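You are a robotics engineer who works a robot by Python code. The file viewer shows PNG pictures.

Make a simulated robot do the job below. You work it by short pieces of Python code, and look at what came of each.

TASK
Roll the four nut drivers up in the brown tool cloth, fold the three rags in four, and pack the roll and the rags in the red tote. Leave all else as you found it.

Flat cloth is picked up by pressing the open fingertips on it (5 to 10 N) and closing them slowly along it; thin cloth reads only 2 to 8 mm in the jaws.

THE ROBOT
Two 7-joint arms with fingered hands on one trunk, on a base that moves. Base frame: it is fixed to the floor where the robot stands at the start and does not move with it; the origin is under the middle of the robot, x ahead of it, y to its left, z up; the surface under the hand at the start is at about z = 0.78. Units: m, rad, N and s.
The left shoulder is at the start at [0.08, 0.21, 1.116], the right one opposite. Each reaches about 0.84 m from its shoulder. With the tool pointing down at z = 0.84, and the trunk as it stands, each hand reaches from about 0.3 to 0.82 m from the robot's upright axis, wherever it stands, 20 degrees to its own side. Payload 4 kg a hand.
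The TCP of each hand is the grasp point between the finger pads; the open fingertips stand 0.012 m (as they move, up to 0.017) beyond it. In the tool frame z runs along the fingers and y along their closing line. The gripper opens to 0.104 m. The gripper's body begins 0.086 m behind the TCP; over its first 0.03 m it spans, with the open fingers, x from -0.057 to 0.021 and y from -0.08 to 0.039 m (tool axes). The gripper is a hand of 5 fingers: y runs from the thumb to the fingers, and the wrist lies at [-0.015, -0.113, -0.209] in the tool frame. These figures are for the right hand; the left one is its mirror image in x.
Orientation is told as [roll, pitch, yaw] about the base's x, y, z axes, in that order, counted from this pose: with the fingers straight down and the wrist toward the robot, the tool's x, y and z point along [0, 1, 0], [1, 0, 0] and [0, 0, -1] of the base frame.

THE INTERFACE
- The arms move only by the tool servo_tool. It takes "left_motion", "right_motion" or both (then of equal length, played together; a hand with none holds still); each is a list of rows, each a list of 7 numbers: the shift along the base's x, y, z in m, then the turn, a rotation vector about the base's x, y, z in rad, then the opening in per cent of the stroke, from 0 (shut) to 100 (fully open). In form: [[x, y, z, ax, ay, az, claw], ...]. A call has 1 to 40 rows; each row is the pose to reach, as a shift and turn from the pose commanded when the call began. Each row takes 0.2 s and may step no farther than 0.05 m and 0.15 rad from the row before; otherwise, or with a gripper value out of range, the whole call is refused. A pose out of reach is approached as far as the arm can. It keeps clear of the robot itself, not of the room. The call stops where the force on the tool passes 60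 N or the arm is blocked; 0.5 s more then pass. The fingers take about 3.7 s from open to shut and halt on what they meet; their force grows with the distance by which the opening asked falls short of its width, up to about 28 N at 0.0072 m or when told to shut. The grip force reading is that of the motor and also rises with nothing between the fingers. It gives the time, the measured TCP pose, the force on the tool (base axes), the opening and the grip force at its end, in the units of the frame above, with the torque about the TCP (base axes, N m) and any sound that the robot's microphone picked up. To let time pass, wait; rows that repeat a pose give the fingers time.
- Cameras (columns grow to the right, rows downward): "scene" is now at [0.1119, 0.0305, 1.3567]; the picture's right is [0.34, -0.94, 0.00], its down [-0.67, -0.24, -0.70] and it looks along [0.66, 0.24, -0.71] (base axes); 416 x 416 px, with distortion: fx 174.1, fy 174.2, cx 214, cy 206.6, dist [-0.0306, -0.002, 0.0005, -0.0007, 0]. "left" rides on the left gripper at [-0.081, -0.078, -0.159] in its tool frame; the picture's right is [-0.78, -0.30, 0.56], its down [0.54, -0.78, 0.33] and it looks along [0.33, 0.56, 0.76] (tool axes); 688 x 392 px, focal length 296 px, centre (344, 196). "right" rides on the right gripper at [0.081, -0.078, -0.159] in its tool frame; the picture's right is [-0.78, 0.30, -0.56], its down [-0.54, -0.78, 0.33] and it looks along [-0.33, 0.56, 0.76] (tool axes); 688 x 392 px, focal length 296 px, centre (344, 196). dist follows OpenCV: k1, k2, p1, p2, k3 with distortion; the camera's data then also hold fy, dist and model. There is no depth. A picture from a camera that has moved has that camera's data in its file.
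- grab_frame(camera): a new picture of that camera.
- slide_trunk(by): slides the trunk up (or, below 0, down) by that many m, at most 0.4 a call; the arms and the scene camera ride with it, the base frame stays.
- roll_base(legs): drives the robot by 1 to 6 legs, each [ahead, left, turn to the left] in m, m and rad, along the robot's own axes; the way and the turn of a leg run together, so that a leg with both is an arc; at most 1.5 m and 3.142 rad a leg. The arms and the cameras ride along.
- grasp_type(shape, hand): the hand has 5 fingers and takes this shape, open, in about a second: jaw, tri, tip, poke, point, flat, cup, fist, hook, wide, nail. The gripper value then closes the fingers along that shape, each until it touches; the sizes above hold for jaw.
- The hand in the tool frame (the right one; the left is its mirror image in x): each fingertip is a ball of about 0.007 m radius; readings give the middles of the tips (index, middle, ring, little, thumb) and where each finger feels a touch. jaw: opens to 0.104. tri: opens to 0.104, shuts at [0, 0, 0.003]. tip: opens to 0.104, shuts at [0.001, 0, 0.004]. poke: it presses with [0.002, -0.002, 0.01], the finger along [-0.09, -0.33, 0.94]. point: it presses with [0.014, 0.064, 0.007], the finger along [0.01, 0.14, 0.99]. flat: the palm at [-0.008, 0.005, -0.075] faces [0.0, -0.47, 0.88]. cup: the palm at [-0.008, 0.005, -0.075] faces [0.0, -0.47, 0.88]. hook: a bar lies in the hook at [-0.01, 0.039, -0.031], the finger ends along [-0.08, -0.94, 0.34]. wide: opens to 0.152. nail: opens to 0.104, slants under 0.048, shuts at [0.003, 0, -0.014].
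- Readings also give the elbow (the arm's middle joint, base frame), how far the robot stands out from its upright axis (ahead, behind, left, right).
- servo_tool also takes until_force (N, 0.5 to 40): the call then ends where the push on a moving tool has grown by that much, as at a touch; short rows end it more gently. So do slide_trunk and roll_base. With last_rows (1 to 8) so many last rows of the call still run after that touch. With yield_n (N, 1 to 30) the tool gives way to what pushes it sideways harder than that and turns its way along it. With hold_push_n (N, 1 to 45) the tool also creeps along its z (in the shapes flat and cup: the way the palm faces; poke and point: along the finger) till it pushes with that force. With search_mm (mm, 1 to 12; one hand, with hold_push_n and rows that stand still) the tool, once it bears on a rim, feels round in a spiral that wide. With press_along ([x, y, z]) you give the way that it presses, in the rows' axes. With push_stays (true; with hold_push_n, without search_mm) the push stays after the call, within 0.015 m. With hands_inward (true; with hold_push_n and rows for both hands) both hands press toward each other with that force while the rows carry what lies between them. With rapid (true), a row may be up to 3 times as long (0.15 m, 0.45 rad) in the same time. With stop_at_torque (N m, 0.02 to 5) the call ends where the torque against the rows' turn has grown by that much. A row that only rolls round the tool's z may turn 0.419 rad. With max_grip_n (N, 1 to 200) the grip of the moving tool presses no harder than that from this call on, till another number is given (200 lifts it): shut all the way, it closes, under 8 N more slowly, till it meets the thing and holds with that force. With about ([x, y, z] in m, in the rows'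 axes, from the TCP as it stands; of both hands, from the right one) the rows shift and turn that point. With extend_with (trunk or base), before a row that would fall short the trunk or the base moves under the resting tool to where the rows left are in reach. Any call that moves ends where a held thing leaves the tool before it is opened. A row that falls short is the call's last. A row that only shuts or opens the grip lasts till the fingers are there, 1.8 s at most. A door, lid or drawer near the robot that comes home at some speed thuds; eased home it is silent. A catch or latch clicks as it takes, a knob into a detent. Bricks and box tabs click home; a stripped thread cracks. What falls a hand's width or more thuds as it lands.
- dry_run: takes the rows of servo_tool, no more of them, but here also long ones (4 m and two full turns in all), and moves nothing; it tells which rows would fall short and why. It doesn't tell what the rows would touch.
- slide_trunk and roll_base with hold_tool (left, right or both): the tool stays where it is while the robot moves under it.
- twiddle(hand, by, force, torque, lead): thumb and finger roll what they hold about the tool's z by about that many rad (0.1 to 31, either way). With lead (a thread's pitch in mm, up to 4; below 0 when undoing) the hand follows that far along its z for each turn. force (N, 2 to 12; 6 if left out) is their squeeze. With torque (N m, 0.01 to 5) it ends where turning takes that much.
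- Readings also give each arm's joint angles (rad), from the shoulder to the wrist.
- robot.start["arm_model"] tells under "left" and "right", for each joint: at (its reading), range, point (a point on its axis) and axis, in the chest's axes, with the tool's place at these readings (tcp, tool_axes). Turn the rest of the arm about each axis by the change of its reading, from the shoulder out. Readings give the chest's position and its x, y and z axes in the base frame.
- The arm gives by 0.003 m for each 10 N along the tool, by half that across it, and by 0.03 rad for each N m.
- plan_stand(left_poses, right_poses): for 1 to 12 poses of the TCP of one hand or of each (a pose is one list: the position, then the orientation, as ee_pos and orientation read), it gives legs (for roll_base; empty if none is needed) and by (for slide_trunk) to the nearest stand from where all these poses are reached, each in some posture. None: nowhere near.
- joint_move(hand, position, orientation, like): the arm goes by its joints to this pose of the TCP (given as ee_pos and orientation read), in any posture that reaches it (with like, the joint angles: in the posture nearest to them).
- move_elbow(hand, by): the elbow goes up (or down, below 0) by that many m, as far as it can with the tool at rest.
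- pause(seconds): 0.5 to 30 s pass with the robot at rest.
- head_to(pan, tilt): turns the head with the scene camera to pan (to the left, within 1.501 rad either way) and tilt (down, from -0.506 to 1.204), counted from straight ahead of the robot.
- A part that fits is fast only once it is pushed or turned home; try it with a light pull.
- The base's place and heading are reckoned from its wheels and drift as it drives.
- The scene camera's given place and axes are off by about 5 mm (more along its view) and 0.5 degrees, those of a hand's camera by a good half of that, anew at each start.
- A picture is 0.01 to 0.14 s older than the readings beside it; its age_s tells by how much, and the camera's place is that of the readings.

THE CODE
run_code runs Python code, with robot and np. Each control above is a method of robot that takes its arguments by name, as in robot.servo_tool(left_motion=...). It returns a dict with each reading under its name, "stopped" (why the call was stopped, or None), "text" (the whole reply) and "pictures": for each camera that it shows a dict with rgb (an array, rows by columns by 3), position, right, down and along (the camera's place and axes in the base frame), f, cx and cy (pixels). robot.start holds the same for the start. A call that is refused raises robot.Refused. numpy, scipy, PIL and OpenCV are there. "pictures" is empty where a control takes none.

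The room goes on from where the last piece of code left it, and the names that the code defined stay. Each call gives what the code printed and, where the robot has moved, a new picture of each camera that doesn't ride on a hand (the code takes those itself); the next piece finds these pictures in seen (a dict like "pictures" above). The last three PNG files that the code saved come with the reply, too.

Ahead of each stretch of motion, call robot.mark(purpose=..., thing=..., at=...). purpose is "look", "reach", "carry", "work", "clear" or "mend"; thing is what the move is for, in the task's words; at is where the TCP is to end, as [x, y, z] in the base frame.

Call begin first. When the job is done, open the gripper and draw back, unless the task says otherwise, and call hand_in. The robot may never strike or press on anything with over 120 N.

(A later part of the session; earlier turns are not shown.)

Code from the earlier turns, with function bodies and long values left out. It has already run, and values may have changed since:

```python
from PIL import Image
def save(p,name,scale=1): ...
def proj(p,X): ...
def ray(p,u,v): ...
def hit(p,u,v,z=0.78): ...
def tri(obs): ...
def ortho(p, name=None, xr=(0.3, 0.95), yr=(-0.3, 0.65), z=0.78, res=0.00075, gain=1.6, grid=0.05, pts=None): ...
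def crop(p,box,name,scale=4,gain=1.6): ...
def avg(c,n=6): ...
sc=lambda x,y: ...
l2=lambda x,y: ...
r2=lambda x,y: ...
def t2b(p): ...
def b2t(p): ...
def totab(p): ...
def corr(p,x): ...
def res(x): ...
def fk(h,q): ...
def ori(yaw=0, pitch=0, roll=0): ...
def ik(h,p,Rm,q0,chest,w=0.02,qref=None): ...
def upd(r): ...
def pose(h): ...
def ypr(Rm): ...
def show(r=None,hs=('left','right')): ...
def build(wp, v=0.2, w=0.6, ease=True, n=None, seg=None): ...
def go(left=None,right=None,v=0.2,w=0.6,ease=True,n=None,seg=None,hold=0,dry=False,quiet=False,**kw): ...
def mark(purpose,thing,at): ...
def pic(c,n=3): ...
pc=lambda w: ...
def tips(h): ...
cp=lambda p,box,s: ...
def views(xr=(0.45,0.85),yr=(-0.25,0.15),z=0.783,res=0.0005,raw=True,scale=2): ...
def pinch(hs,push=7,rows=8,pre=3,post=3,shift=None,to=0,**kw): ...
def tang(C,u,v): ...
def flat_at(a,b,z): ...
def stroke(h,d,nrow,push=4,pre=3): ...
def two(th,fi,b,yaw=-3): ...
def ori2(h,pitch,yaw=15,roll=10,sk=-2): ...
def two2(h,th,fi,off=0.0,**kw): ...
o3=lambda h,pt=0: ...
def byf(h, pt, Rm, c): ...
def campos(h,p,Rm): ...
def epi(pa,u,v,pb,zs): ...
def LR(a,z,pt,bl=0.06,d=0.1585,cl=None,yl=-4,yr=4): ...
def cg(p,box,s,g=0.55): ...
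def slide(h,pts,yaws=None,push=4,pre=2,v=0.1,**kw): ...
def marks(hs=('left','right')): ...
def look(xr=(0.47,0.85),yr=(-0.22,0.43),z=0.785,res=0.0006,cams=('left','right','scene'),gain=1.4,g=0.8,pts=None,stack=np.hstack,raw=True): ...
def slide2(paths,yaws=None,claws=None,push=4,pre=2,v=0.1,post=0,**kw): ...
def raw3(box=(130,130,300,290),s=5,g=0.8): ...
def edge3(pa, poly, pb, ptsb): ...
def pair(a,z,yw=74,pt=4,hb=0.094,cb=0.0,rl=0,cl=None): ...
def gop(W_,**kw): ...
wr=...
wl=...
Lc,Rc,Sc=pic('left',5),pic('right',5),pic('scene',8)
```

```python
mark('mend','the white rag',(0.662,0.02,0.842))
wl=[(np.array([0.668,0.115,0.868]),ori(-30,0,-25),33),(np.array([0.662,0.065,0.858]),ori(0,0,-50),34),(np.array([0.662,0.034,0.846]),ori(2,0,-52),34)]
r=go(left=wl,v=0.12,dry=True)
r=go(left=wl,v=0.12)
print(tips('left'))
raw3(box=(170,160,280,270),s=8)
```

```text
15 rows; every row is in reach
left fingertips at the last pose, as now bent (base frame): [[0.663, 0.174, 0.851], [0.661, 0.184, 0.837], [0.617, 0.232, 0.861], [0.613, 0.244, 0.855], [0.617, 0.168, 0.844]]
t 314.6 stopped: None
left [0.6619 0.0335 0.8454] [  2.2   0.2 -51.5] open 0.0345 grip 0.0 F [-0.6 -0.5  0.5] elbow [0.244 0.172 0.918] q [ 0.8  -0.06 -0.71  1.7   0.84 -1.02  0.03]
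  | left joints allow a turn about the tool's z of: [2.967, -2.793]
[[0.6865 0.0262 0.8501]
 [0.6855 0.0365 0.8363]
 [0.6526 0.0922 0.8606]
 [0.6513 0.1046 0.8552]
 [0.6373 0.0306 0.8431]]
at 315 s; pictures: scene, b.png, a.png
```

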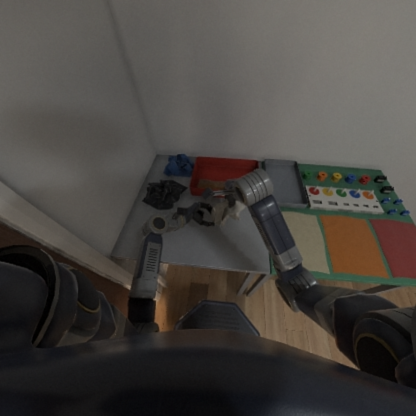

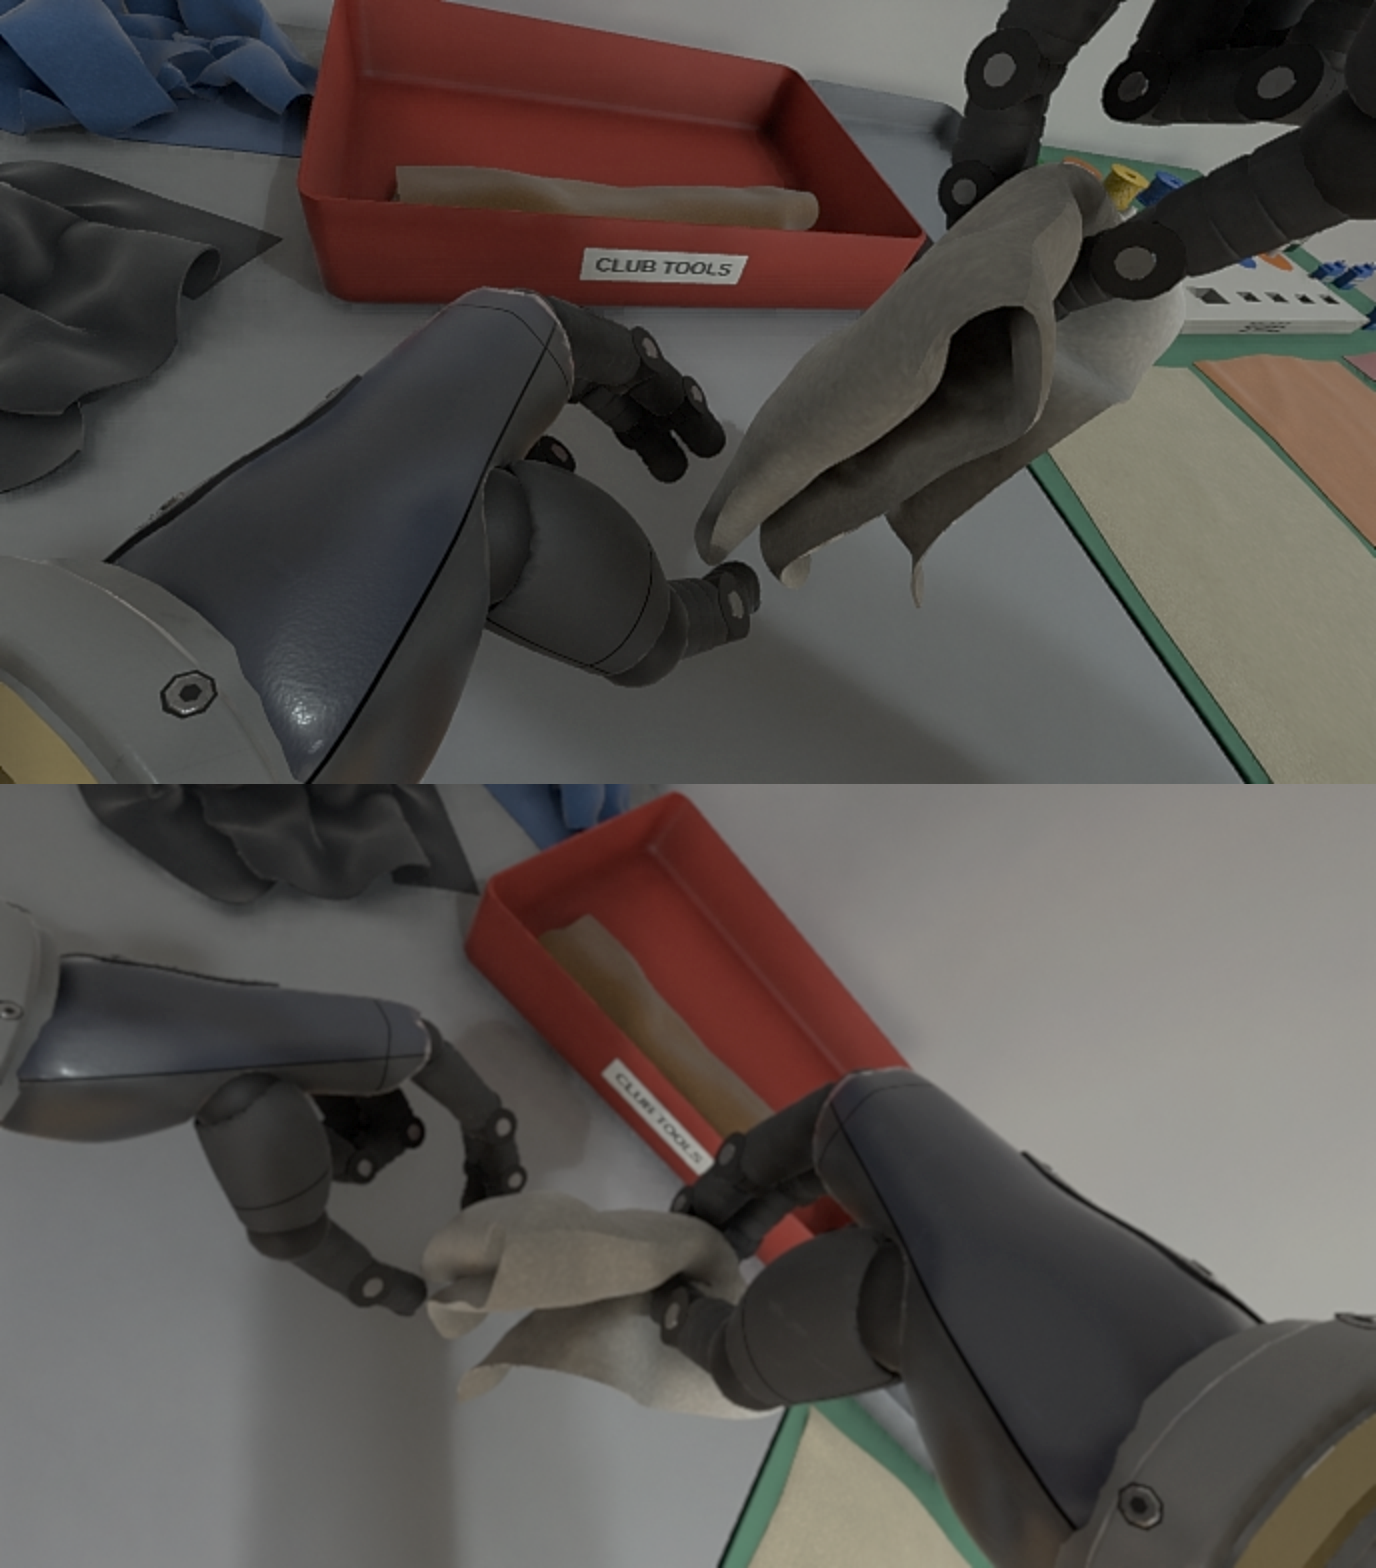

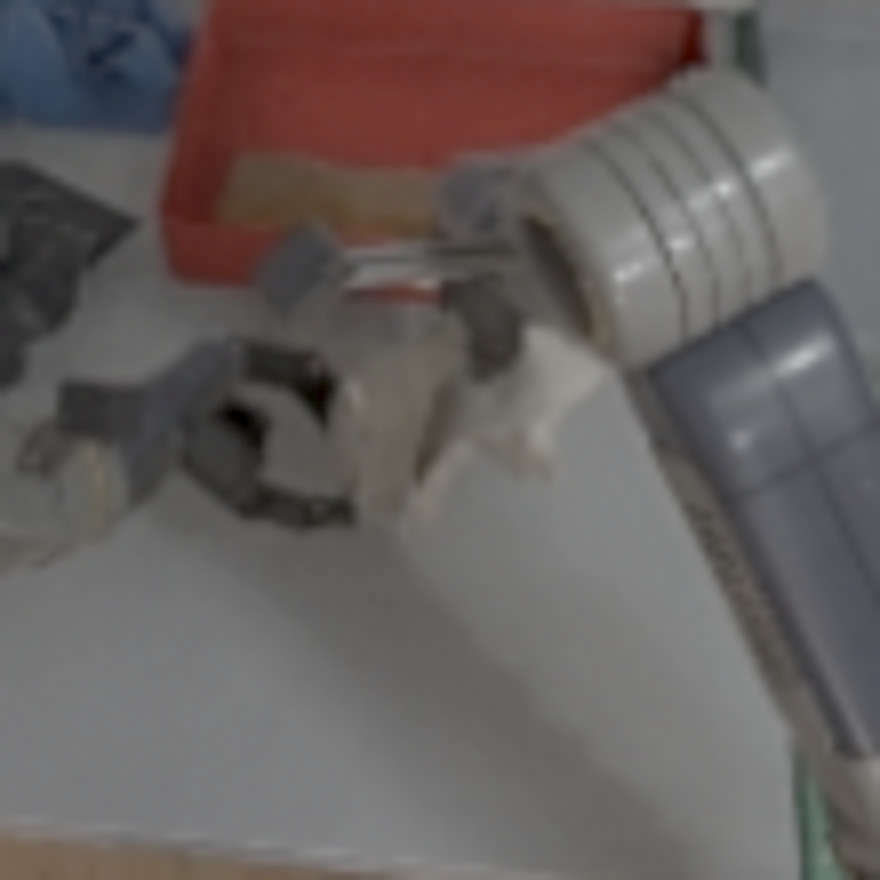

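```python
wl=[(np.array([0.662,0.023,0.843]),None,20),(np.array([0.660,0.018,0.842]),None,10),(np.array([0.659,0.018,0.842]),None,0)]
r=go(left=wl,seg=[0.6,0.5,0.4],hold=5,max_grip_n=15)
raw3(box=(170,160,280,270),s=8)
```

```text
t 317.9 stopped: None
left [0.6593 0.018  0.8424] [  2.1   0.2 -51.5] open 0.0078 grip 15.4 F [1.  0.3 1.5] elbow [0.24  0.17  0.919] q [ 0.78 -0.08 -0.73  1.7   0.82 -0.98  0.06]
  | left_mean force: [0.93, 0.49, 1.47]
  | right_mean force: [0.31, 0.65, -0.18]
  | left joints allow a turn about the tool's z of: [2.967, -2.793]
at 318 s; pictures: scene, b.png, a.png
```

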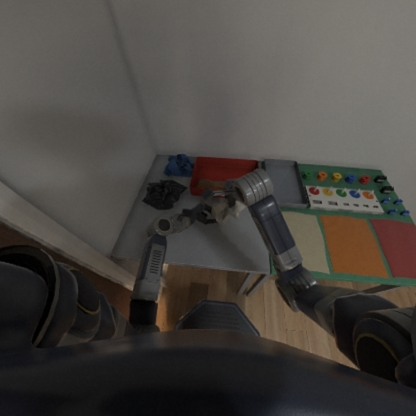

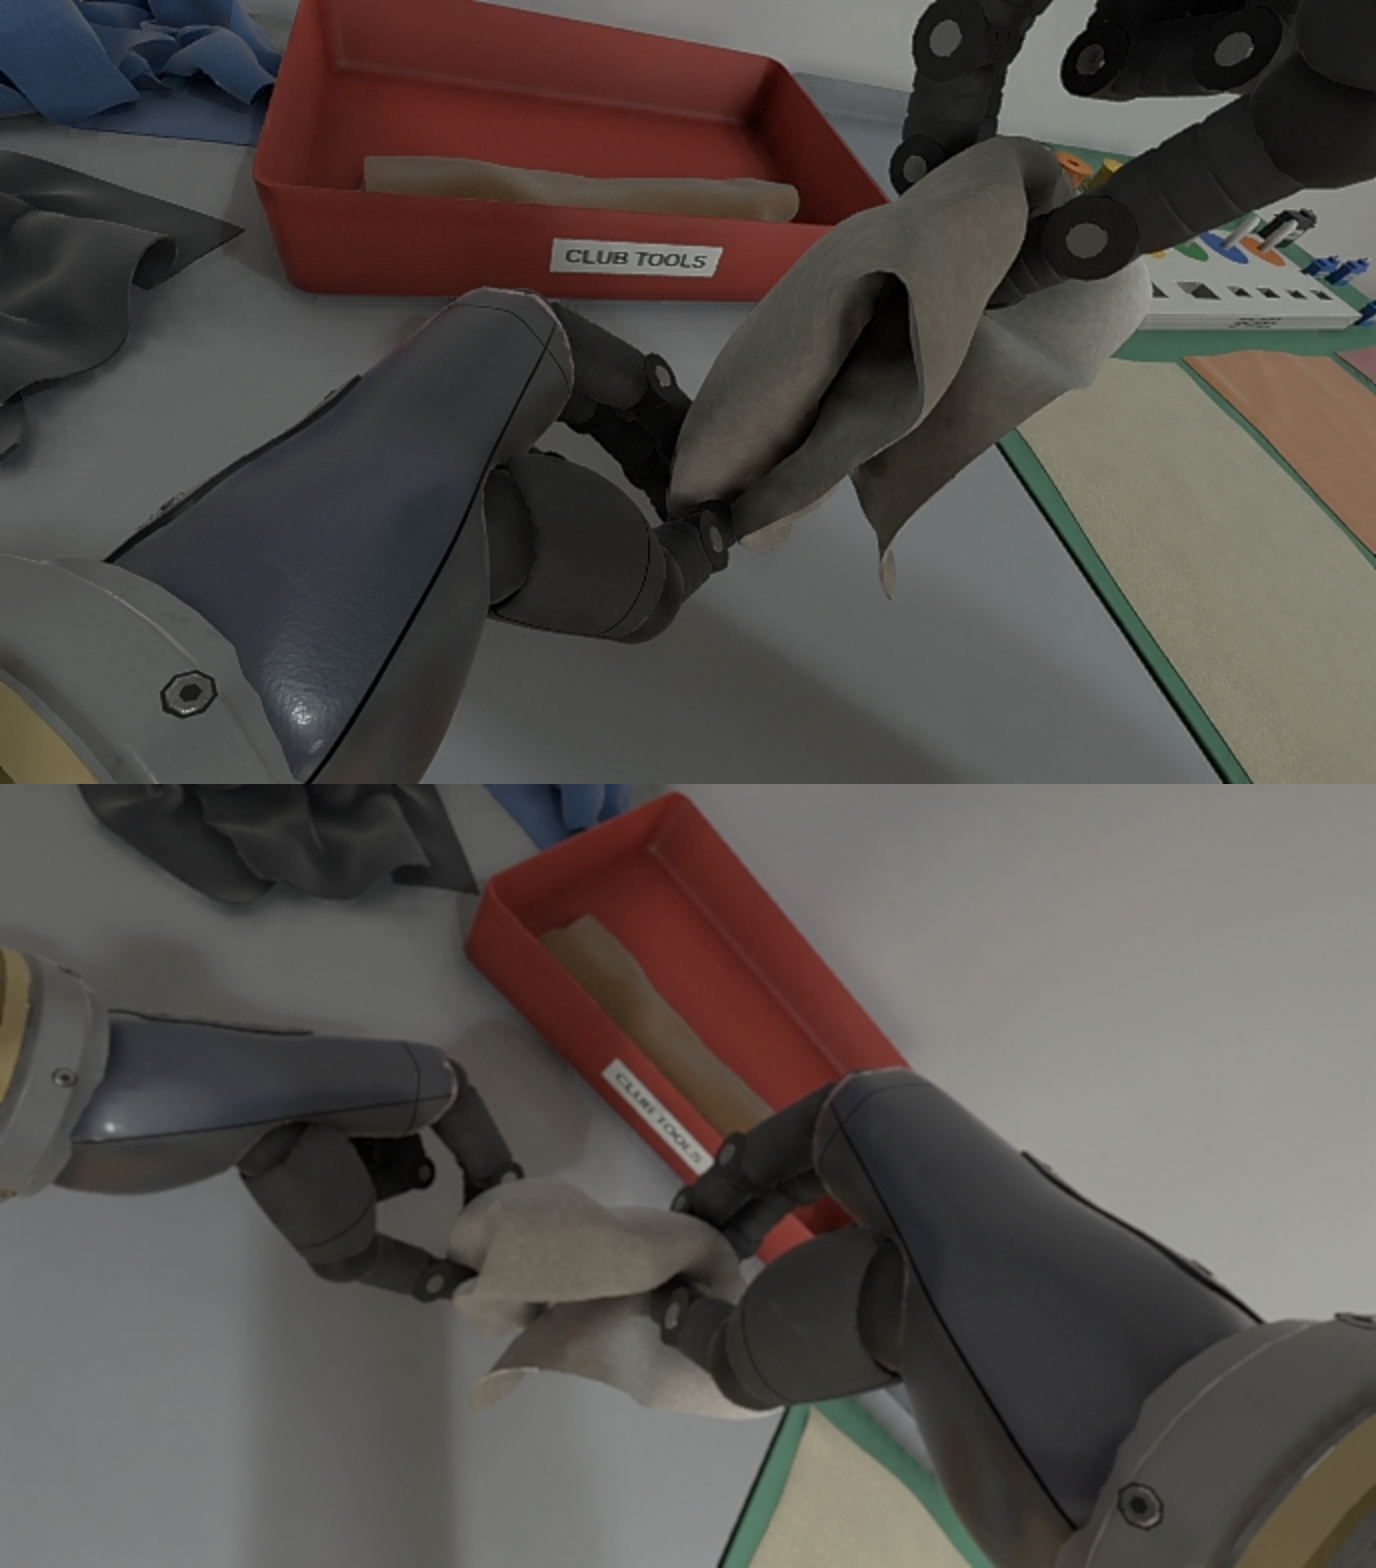

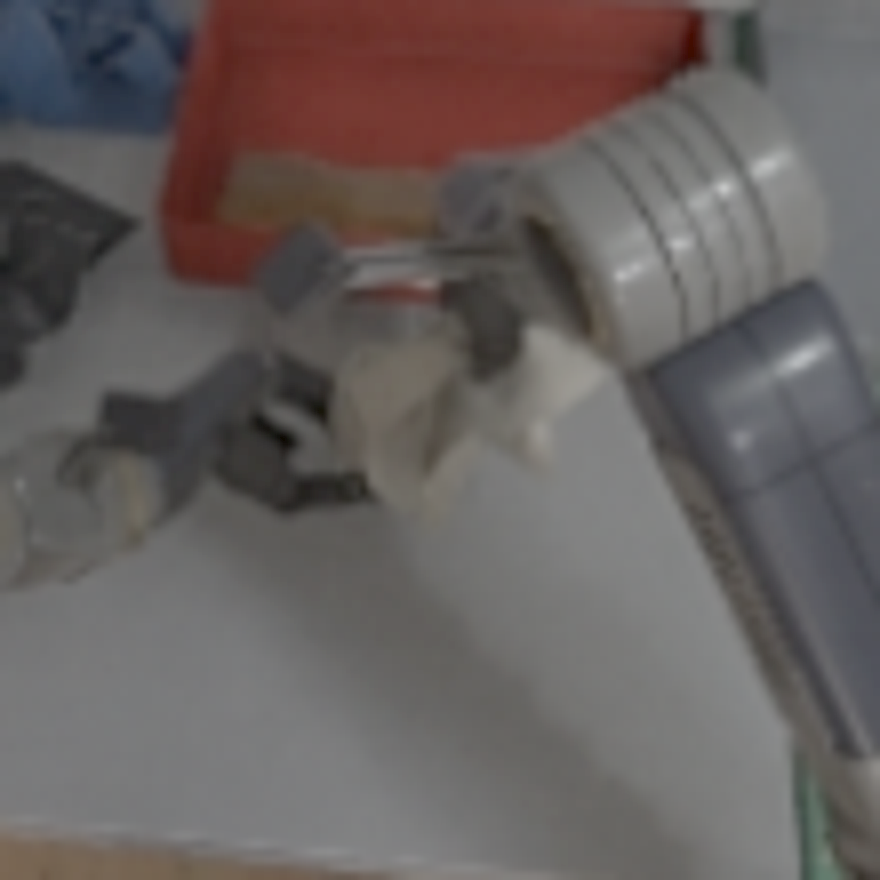

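```python
mark('mend','the white rag',(0.655,0.0,0.822))
wr=[(np.array([0.615,-0.04,0.925]),ori(10,0,0),None),(np.array([0.58,-0.04,0.90]),ori(8,-4,0),None),(np.array([0.615,-0.02,0.86]),ori(6,-4,0),None),(np.array([0.655,0.0,0.825]),ori(5,0,0),None)]
wl=[(np.array([0.672,0.022,0.868]),ori(0,10,-50),None),(np.array([0.658,0.025,0.872]),ori(-3,18,-46),None),(np.array([0.70,0.043,0.855]),ori(-5,22,-43),None),(np.array([0.745,0.06,0.838]),ori(-6,24,-40),None)]
r=go(left=wl,right=wr,v=0.08,dry=True)
r=go(left=wl,right=wr,v=0.08)
look(xr=(0.5,0.82),yr=(-0.16,0.16),z=0.79,res=0.0006,cams=('left','right','scene'),stack=np.hstack)
```

```text
15 rows; every row is in reach
left fingertips at the last pose, as now bent (base frame): [[0.722, 0.212, 0.845], [0.723, 0.227, 0.834], [0.69, 0.28, 0.868], [0.69, 0.291, 0.863], [0.71, 0.217, 0.837]]
right fingertips at the last pose, as now bent (base frame): [[0.647, 0.154, 0.821], [0.651, 0.137, 0.822], [0.642, 0.118, 0.891], [0.644, 0.106, 0.895], [0.633, 0.143, 0.824]]
t 321.3 stopped: None
left [0.7445 0.06   0.8378] [ -6.2  23.9 -40.5] open 0.0078 grip 15.2 F [-4.  -2.8 -0.4] elbow [0.294 0.219 0.918] q [ 0.7   0.17 -0.7   1.42  1.24 -0.75 -0.58]
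right [0.655  0.0011 0.8254] [ 4.8 -0.  -0.1] open 0.0084 grip 14.6 F [1.3 1.9 1.4] elbow [ 0.352 -0.23   0.925] q [-0.2   0.3  -0.58  1.63 -0.25 -1.39  0.7 ]
  | left joints allow a turn about the tool's z of: [2.443, -3.491]
  | right joints allow a turn about the tool's z of: [2.618, -3.665]
at 321 s; pictures: scene, a.png, b.png
```

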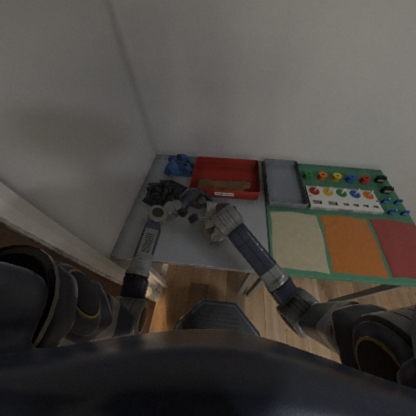

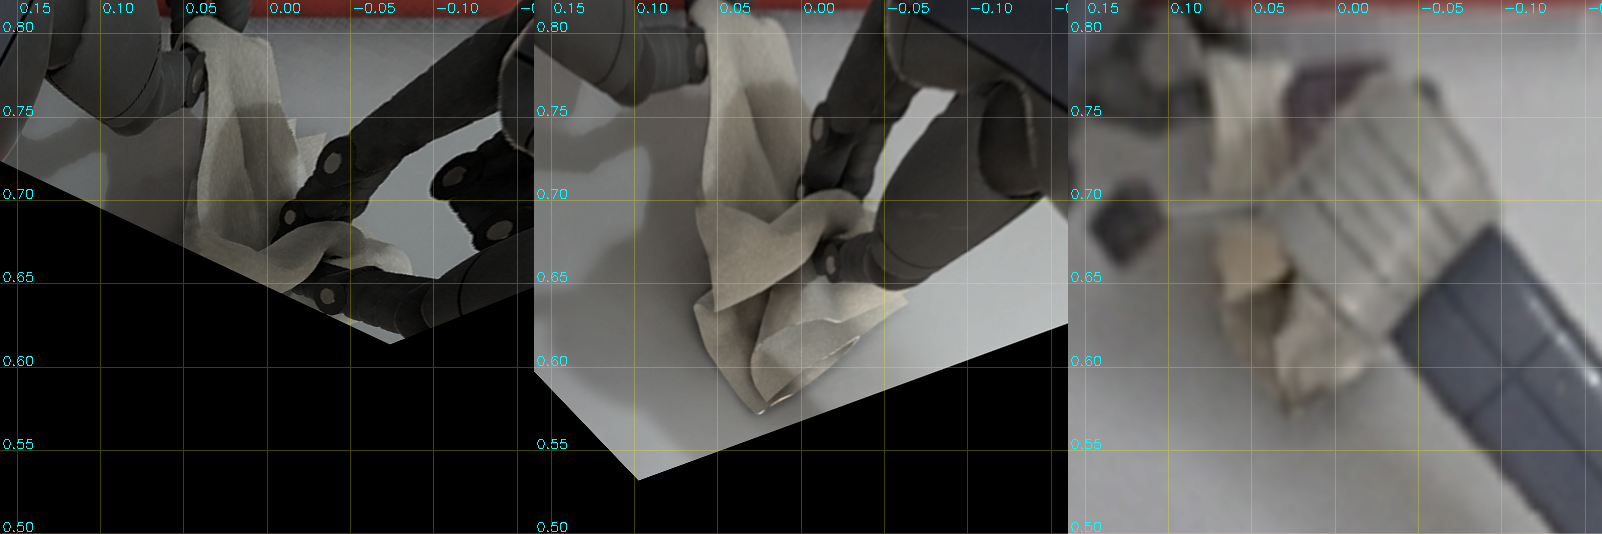

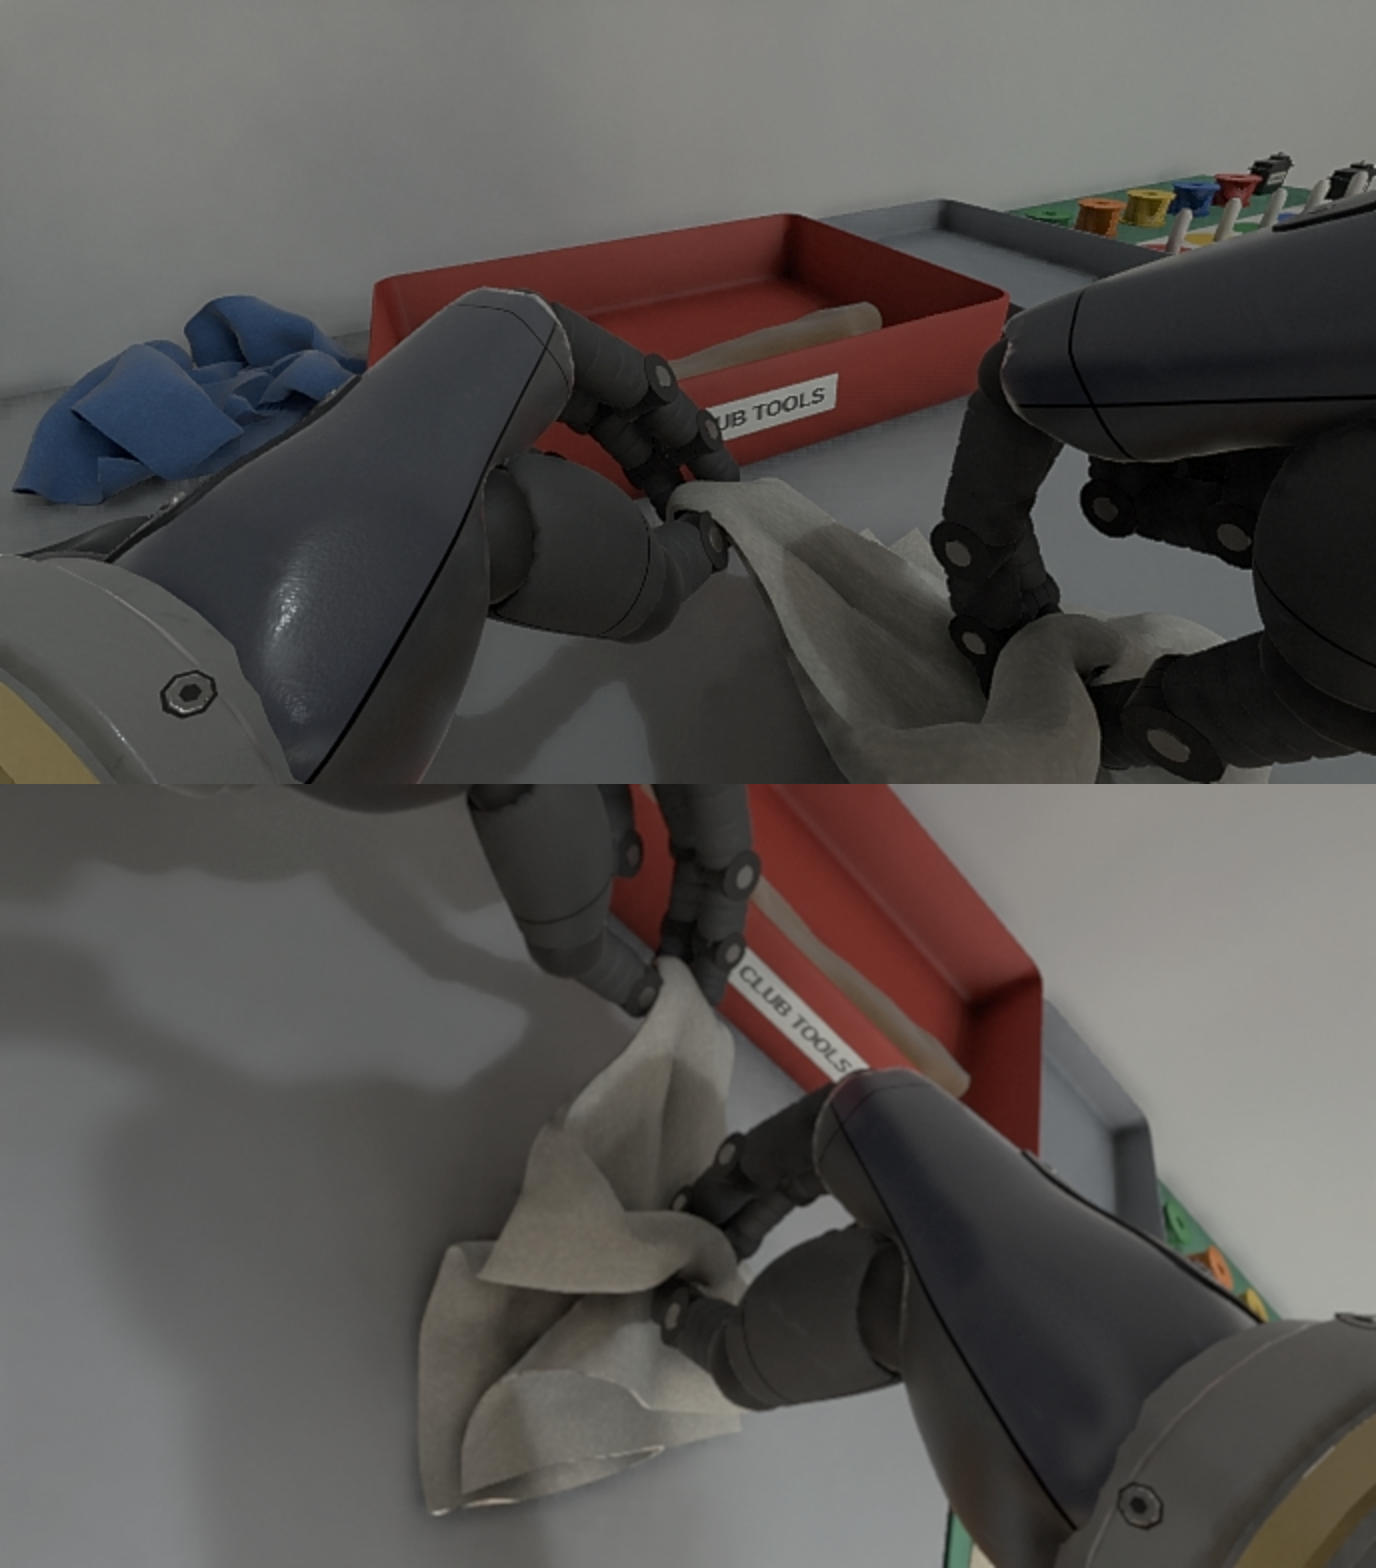

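```python
mark('mend','the white rag',(0.585,0.025,0.80))
wr=[(np.array([0.655,0.001,0.826]),None,28),(np.array([0.648,-0.008,0.862]),ori(12,0,0),34),(np.array([0.60,-0.012,0.87]),ori(45,0,0),36),(np.array([0.585,-0.005,0.86]),ori(62,0,0),36)]
r=go(right=wr,seg=[1.0,0.5,0.9,0.5])
look(xr=(0.5,0.82),yr=(-0.16,0.16),z=0.79,res=0.0006,cams=('left','right','scene'),stack=np.hstack)
```

```text
t 326.0 stopped: None
right [ 0.5848 -0.0055  0.8599] [62.2  0.4 -0. ] open 0.0368 grip 0.2 F [1.2 0.3 1.5] elbow [ 0.317 -0.246  0.918] q [ 0.06  0.19 -0.53  1.87  0.44 -1.46 -0.51]
  | right joints allow a turn about the tool's z of: [1.745, -3.142]
at 326 s; pictures: scene, a.png, b.png
```

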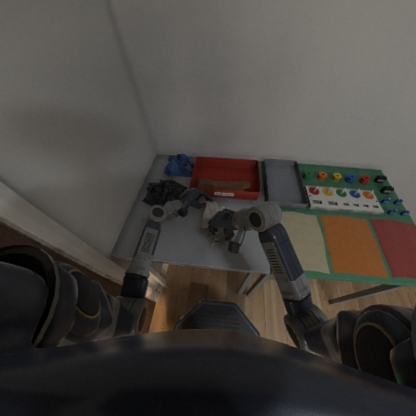

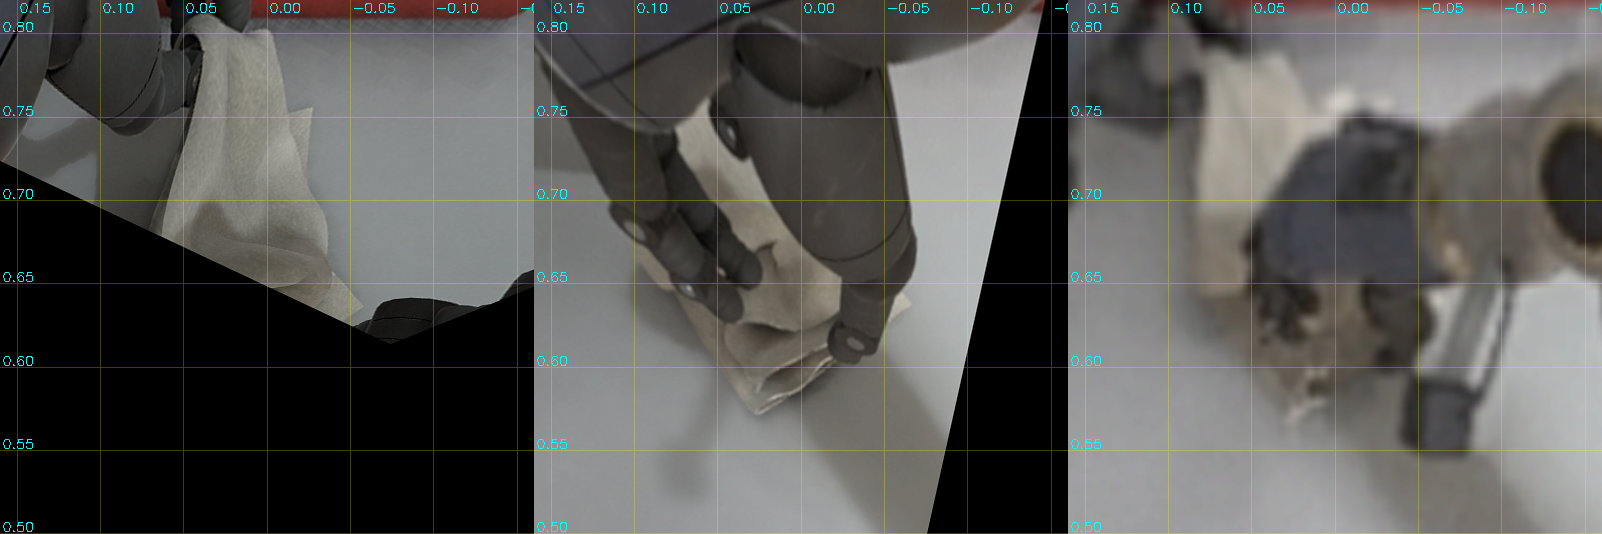

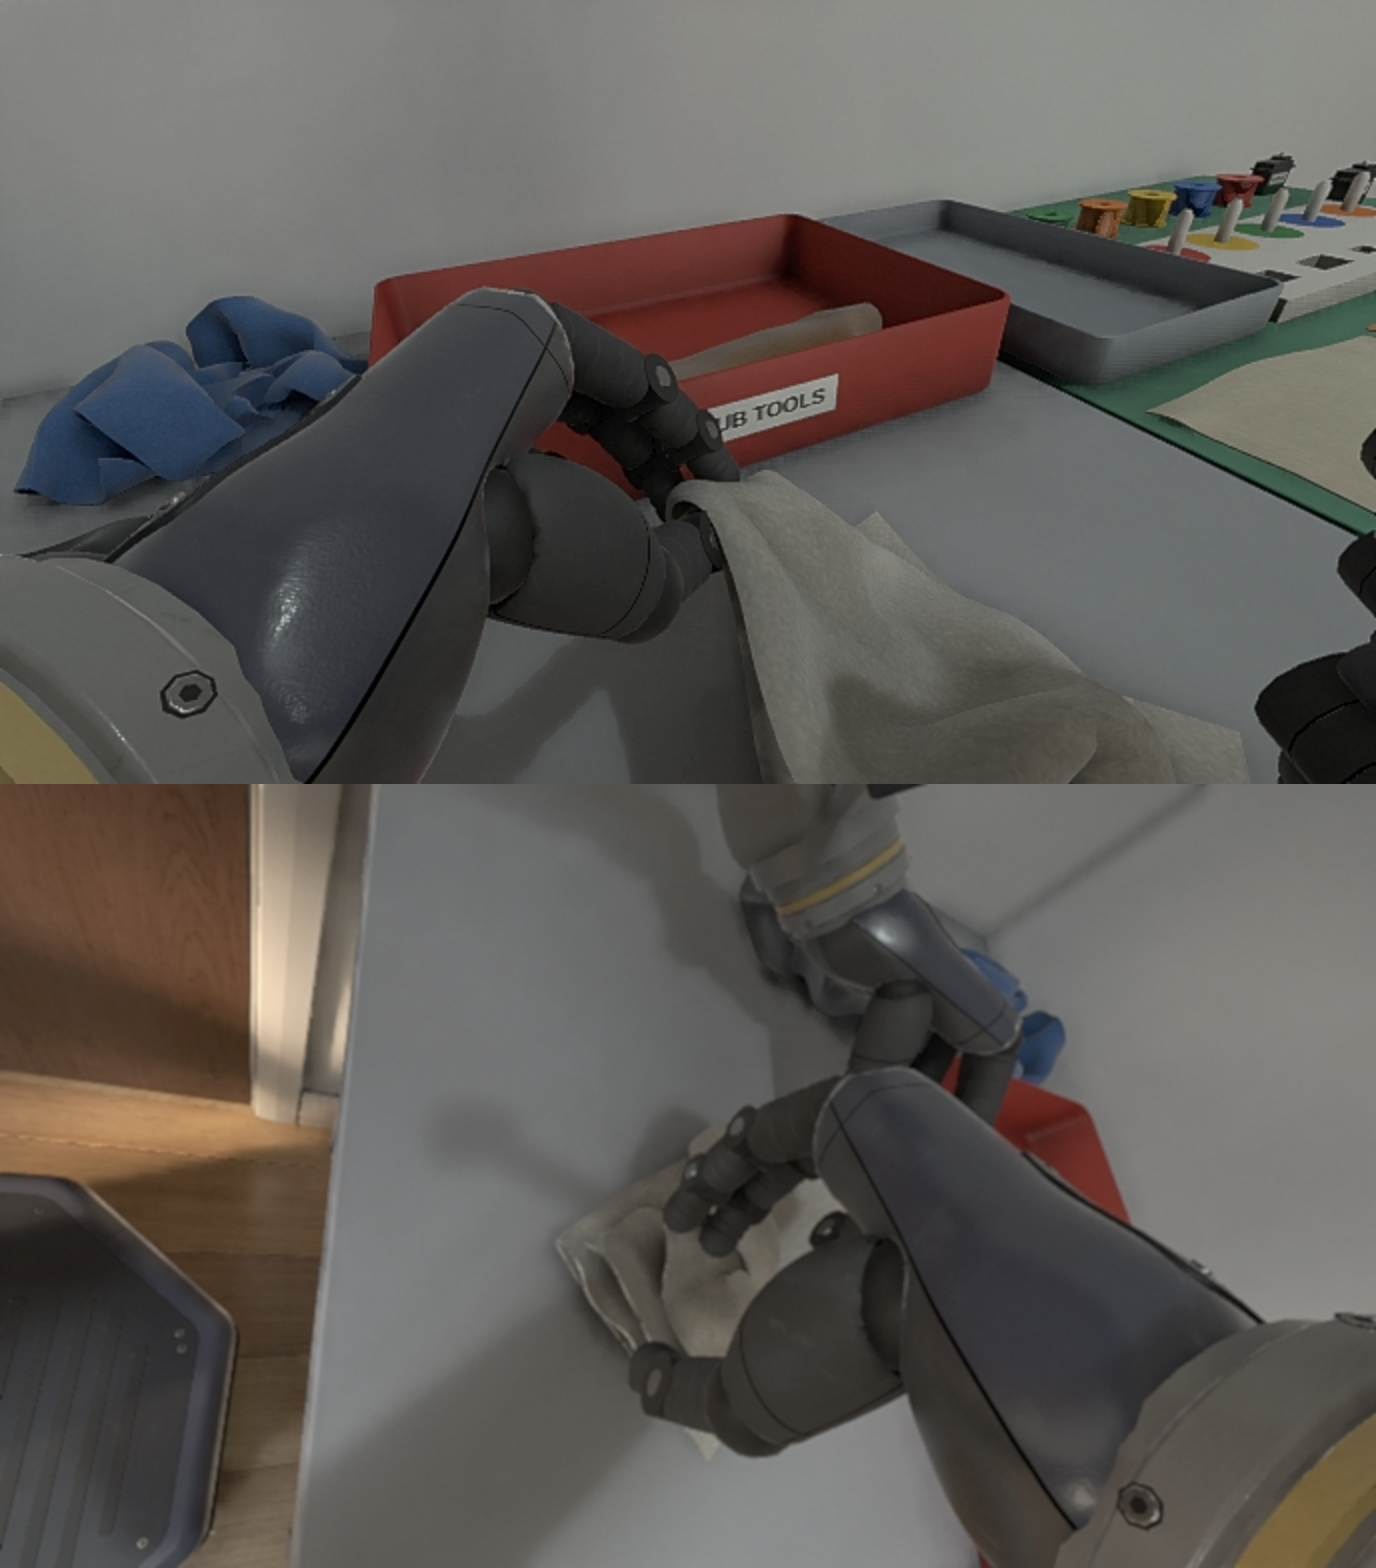

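```python
mark('mend','the white rag',(0.71,0.06,1.02))
wl=[(np.array([0.735,0.06,0.90]),ori(-30,14,-22),None),(np.array([0.72,0.06,0.97]),ori(-58,6,0),None),(np.array([0.71,0.06,1.02]),ori(-75,5,12),None)]
wr=[(np.array([0.58,-0.03,0.865]),ori(60,0,0),36),(np.array([0.578,-0.06,0.868]),ori(56,0,0),36),(np.array([0.578,-0.07,0.868]),ori(55,0,0),36)]
r=go(left=wl,right=wr,v=0.12,dry=True)
r=go(left=wl,right=wr,v=0.12,hold=2)
raw3(box=(160,140,280,260),s=7)
```

```text
13 rows; every row is in reach
left fingertips at the last pose, as now bent (base frame): [[0.677, 0.201, 1.016], [0.692, 0.211, 1.021], [0.685, 0.227, 1.089], [0.694, 0.233, 1.096], [0.677, 0.216, 1.018]]
right fingertips at the last pose, as now bent (base frame): [[0.581, 0.084, 0.864], [0.597, 0.077, 0.864], [0.6, 0.041, 0.923], [0.61, 0.035, 0.93], [0.569, 0.032, 0.865]]
t 329.1 stopped: None
left [0.7105 0.0607 1.02  ] [-75.1   4.9  12.1] open 0.0078 grip 14.7 F [-0.8 -1.2 -1.5] elbow [0.466 0.331 1.032] q [ 0.58  0.96 -0.87  1.69  1.17 -1.49 -0.65]
right [ 0.5778 -0.0701  0.8674] [55.  -0.1  0. ] open 0.0368 grip 0.1 F [0.3 1.5 0.5] elbow [ 0.279 -0.242  0.915] q [ 0.18  0.07 -0.44  2.01  0.42 -1.55 -0.59]
  | left_mean force: [-0.68, -1.37, -1.41]
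  | right_mean force: [0.06, 1.35, 0.37]
  | left joints allow a turn about the tool's z of: [2.618, -4.538]
  | right joints allow a turn about the tool's z of: [1.571, -2.443]
at 330 s; pictures: scene, b.png, a.png
```

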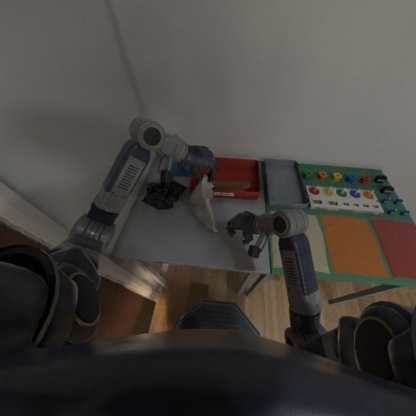

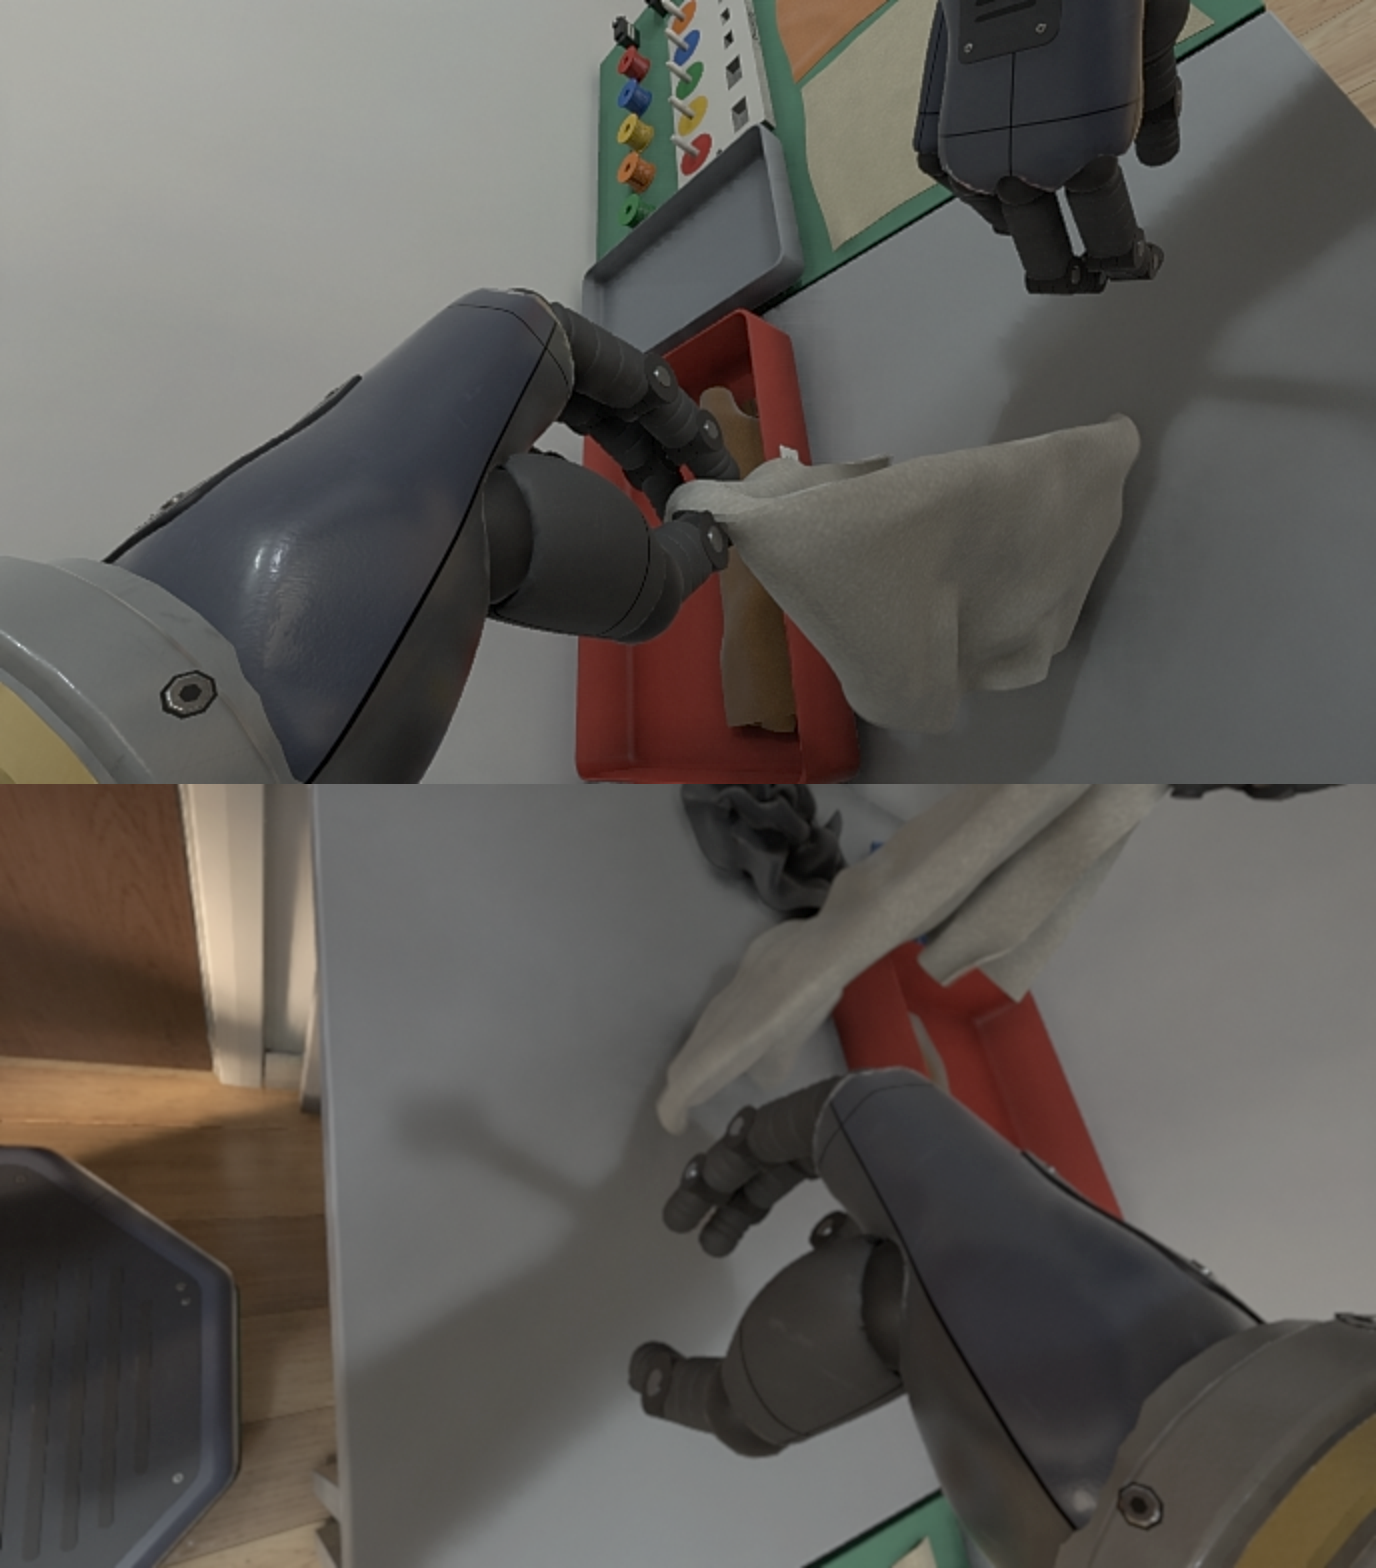

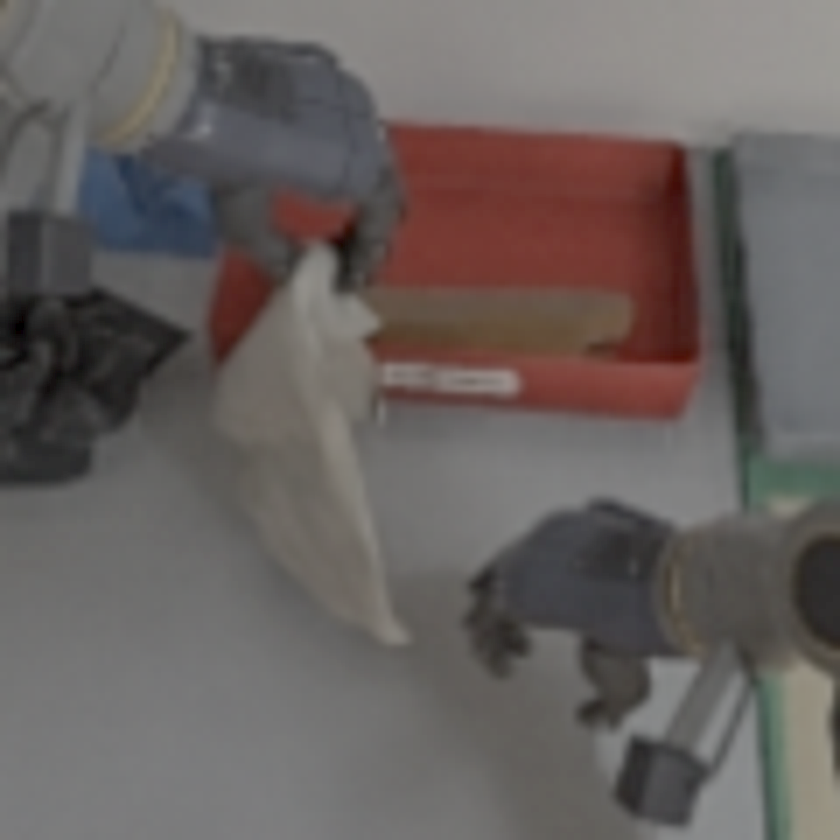

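```python
Lc,Rc,Sc=pic('left',5),pic('right',5),pic('scene',8)
print('near fold end',tri([(Lc,565,211),(Rc,335,172),(Sc,217.3,231)]))
edge3(Lc,[(561,208),(525,216),(490,223),(450,231),(410,242),(372,250)],Rc,[(341,160),(360,147),(390,120),(420,92),(470,57)]);
Image.fromarray(np.hstack([cg(Lc,(430,180,590,370),4,0.6),cg(Rc,(310,10,470,200),4,0.6)])).save('b.png')
```

```text
near fold end (array([0.6204, 0.0098, 0.8169]), [array([-4.9, -2.3]), array([-4.3, -1.3]), array([-0.3, -0.2])])
[0.6232 0.0139 0.832 ] [array([0.1, 0. ]), array([0.2, 0.1])] [553.8 209.6]
[0.6329 0.0187 0.8502] [array([0.2, 0.1]), array([0.2, 0.1])] [538.1 213.1]
[0.6422 0.0279 0.8828] [array([0.1, 0.1]), array([0.2, 0.1])] [517.9 217.4]
[0.6495 0.0361 0.9122] [array([0.1, 0. ]), array([0.2, 0.1])] [498.  221.4]
[0.6673 0.0449 0.9479] [array([0., 0.]), array([0.1, 0. ])] [457.6 229.5]
at 331 s; pictures: b.png
```

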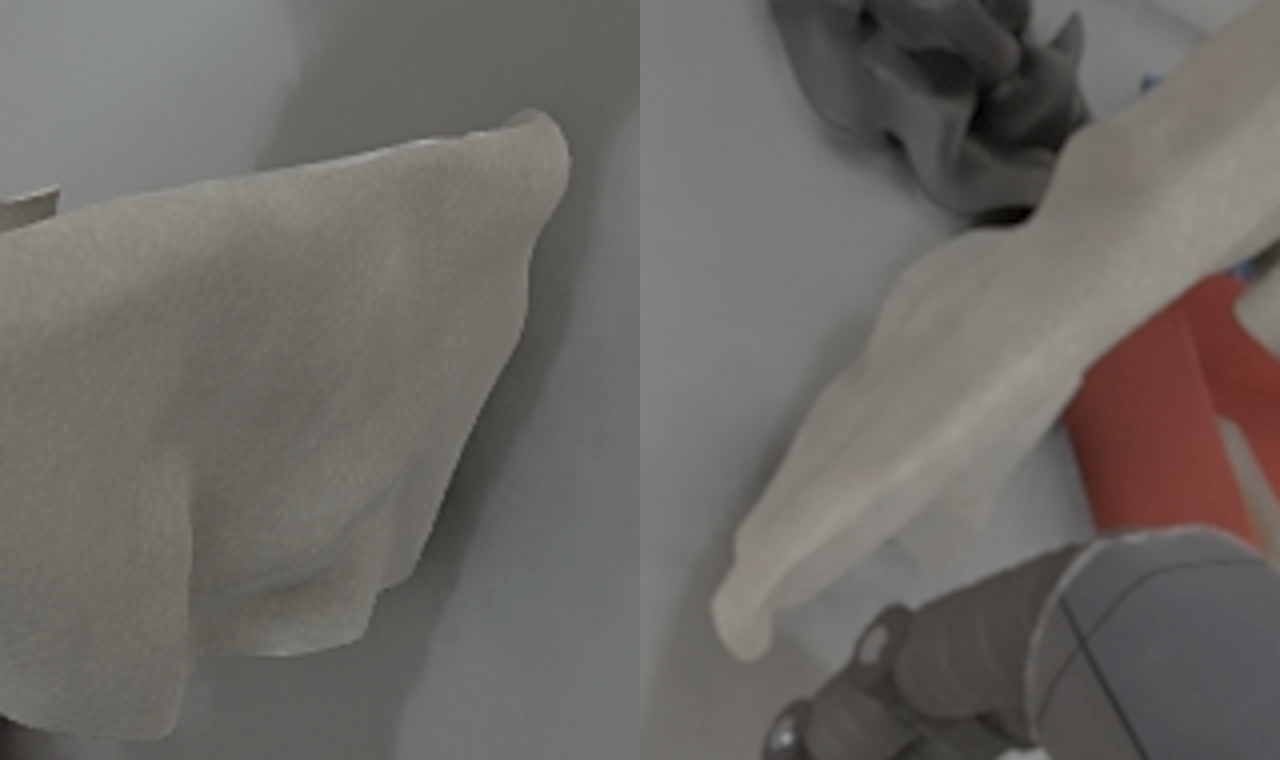

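```python
Rg=ori(115,0,-48)
wr=[(np.array([0.578,-0.03,0.87]),ori(88,0,-25),35),(np.array([0.596,0.007,0.86]),Rg,34),(np.array([0.627,0.022,0.836]),Rg,34)]
mark('mend','the white rag',(0.627,0.022,0.836))
r=go(right=wr,v=0.08,dry=True)
if 'every row is in reach' in r['text']:
    r=go(right=wr,v=0.08)
    print(tips('right'))
    raw3(box=(160,160,280,280),s=7)
```

```text
16 rows; every row is in reach
right fingertips at the last pose, as now bent (base frame): [[0.59, 0.176, 0.827], [0.599, 0.183, 0.84], [0.593, 0.138, 0.892], [0.596, 0.138, 0.905], [0.626, 0.138, 0.834]]
t 334.3 stopped: None
right [0.6268 0.0223 0.8362] [115.   -0.1 -47.5] open 0.0354 grip 0.0 F [ 0.7  2.8 -0.5] elbow [ 0.267 -0.241  0.915] q [ 0.12  0.03 -0.46  1.73  0.82 -1.13 -2.07]
  | right joints allow a turn about the tool's z of: [1.396, -3.84]
[[ 0.6128  0.0435  0.8264]
 [ 0.6244  0.049   0.8403]
 [ 0.6075  0.0058  0.8918]
 [ 0.6112  0.0054  0.9057]
 [ 0.6399 -0.0004  0.8339]]
at 334 s; pictures: scene, b.png, a.png
```

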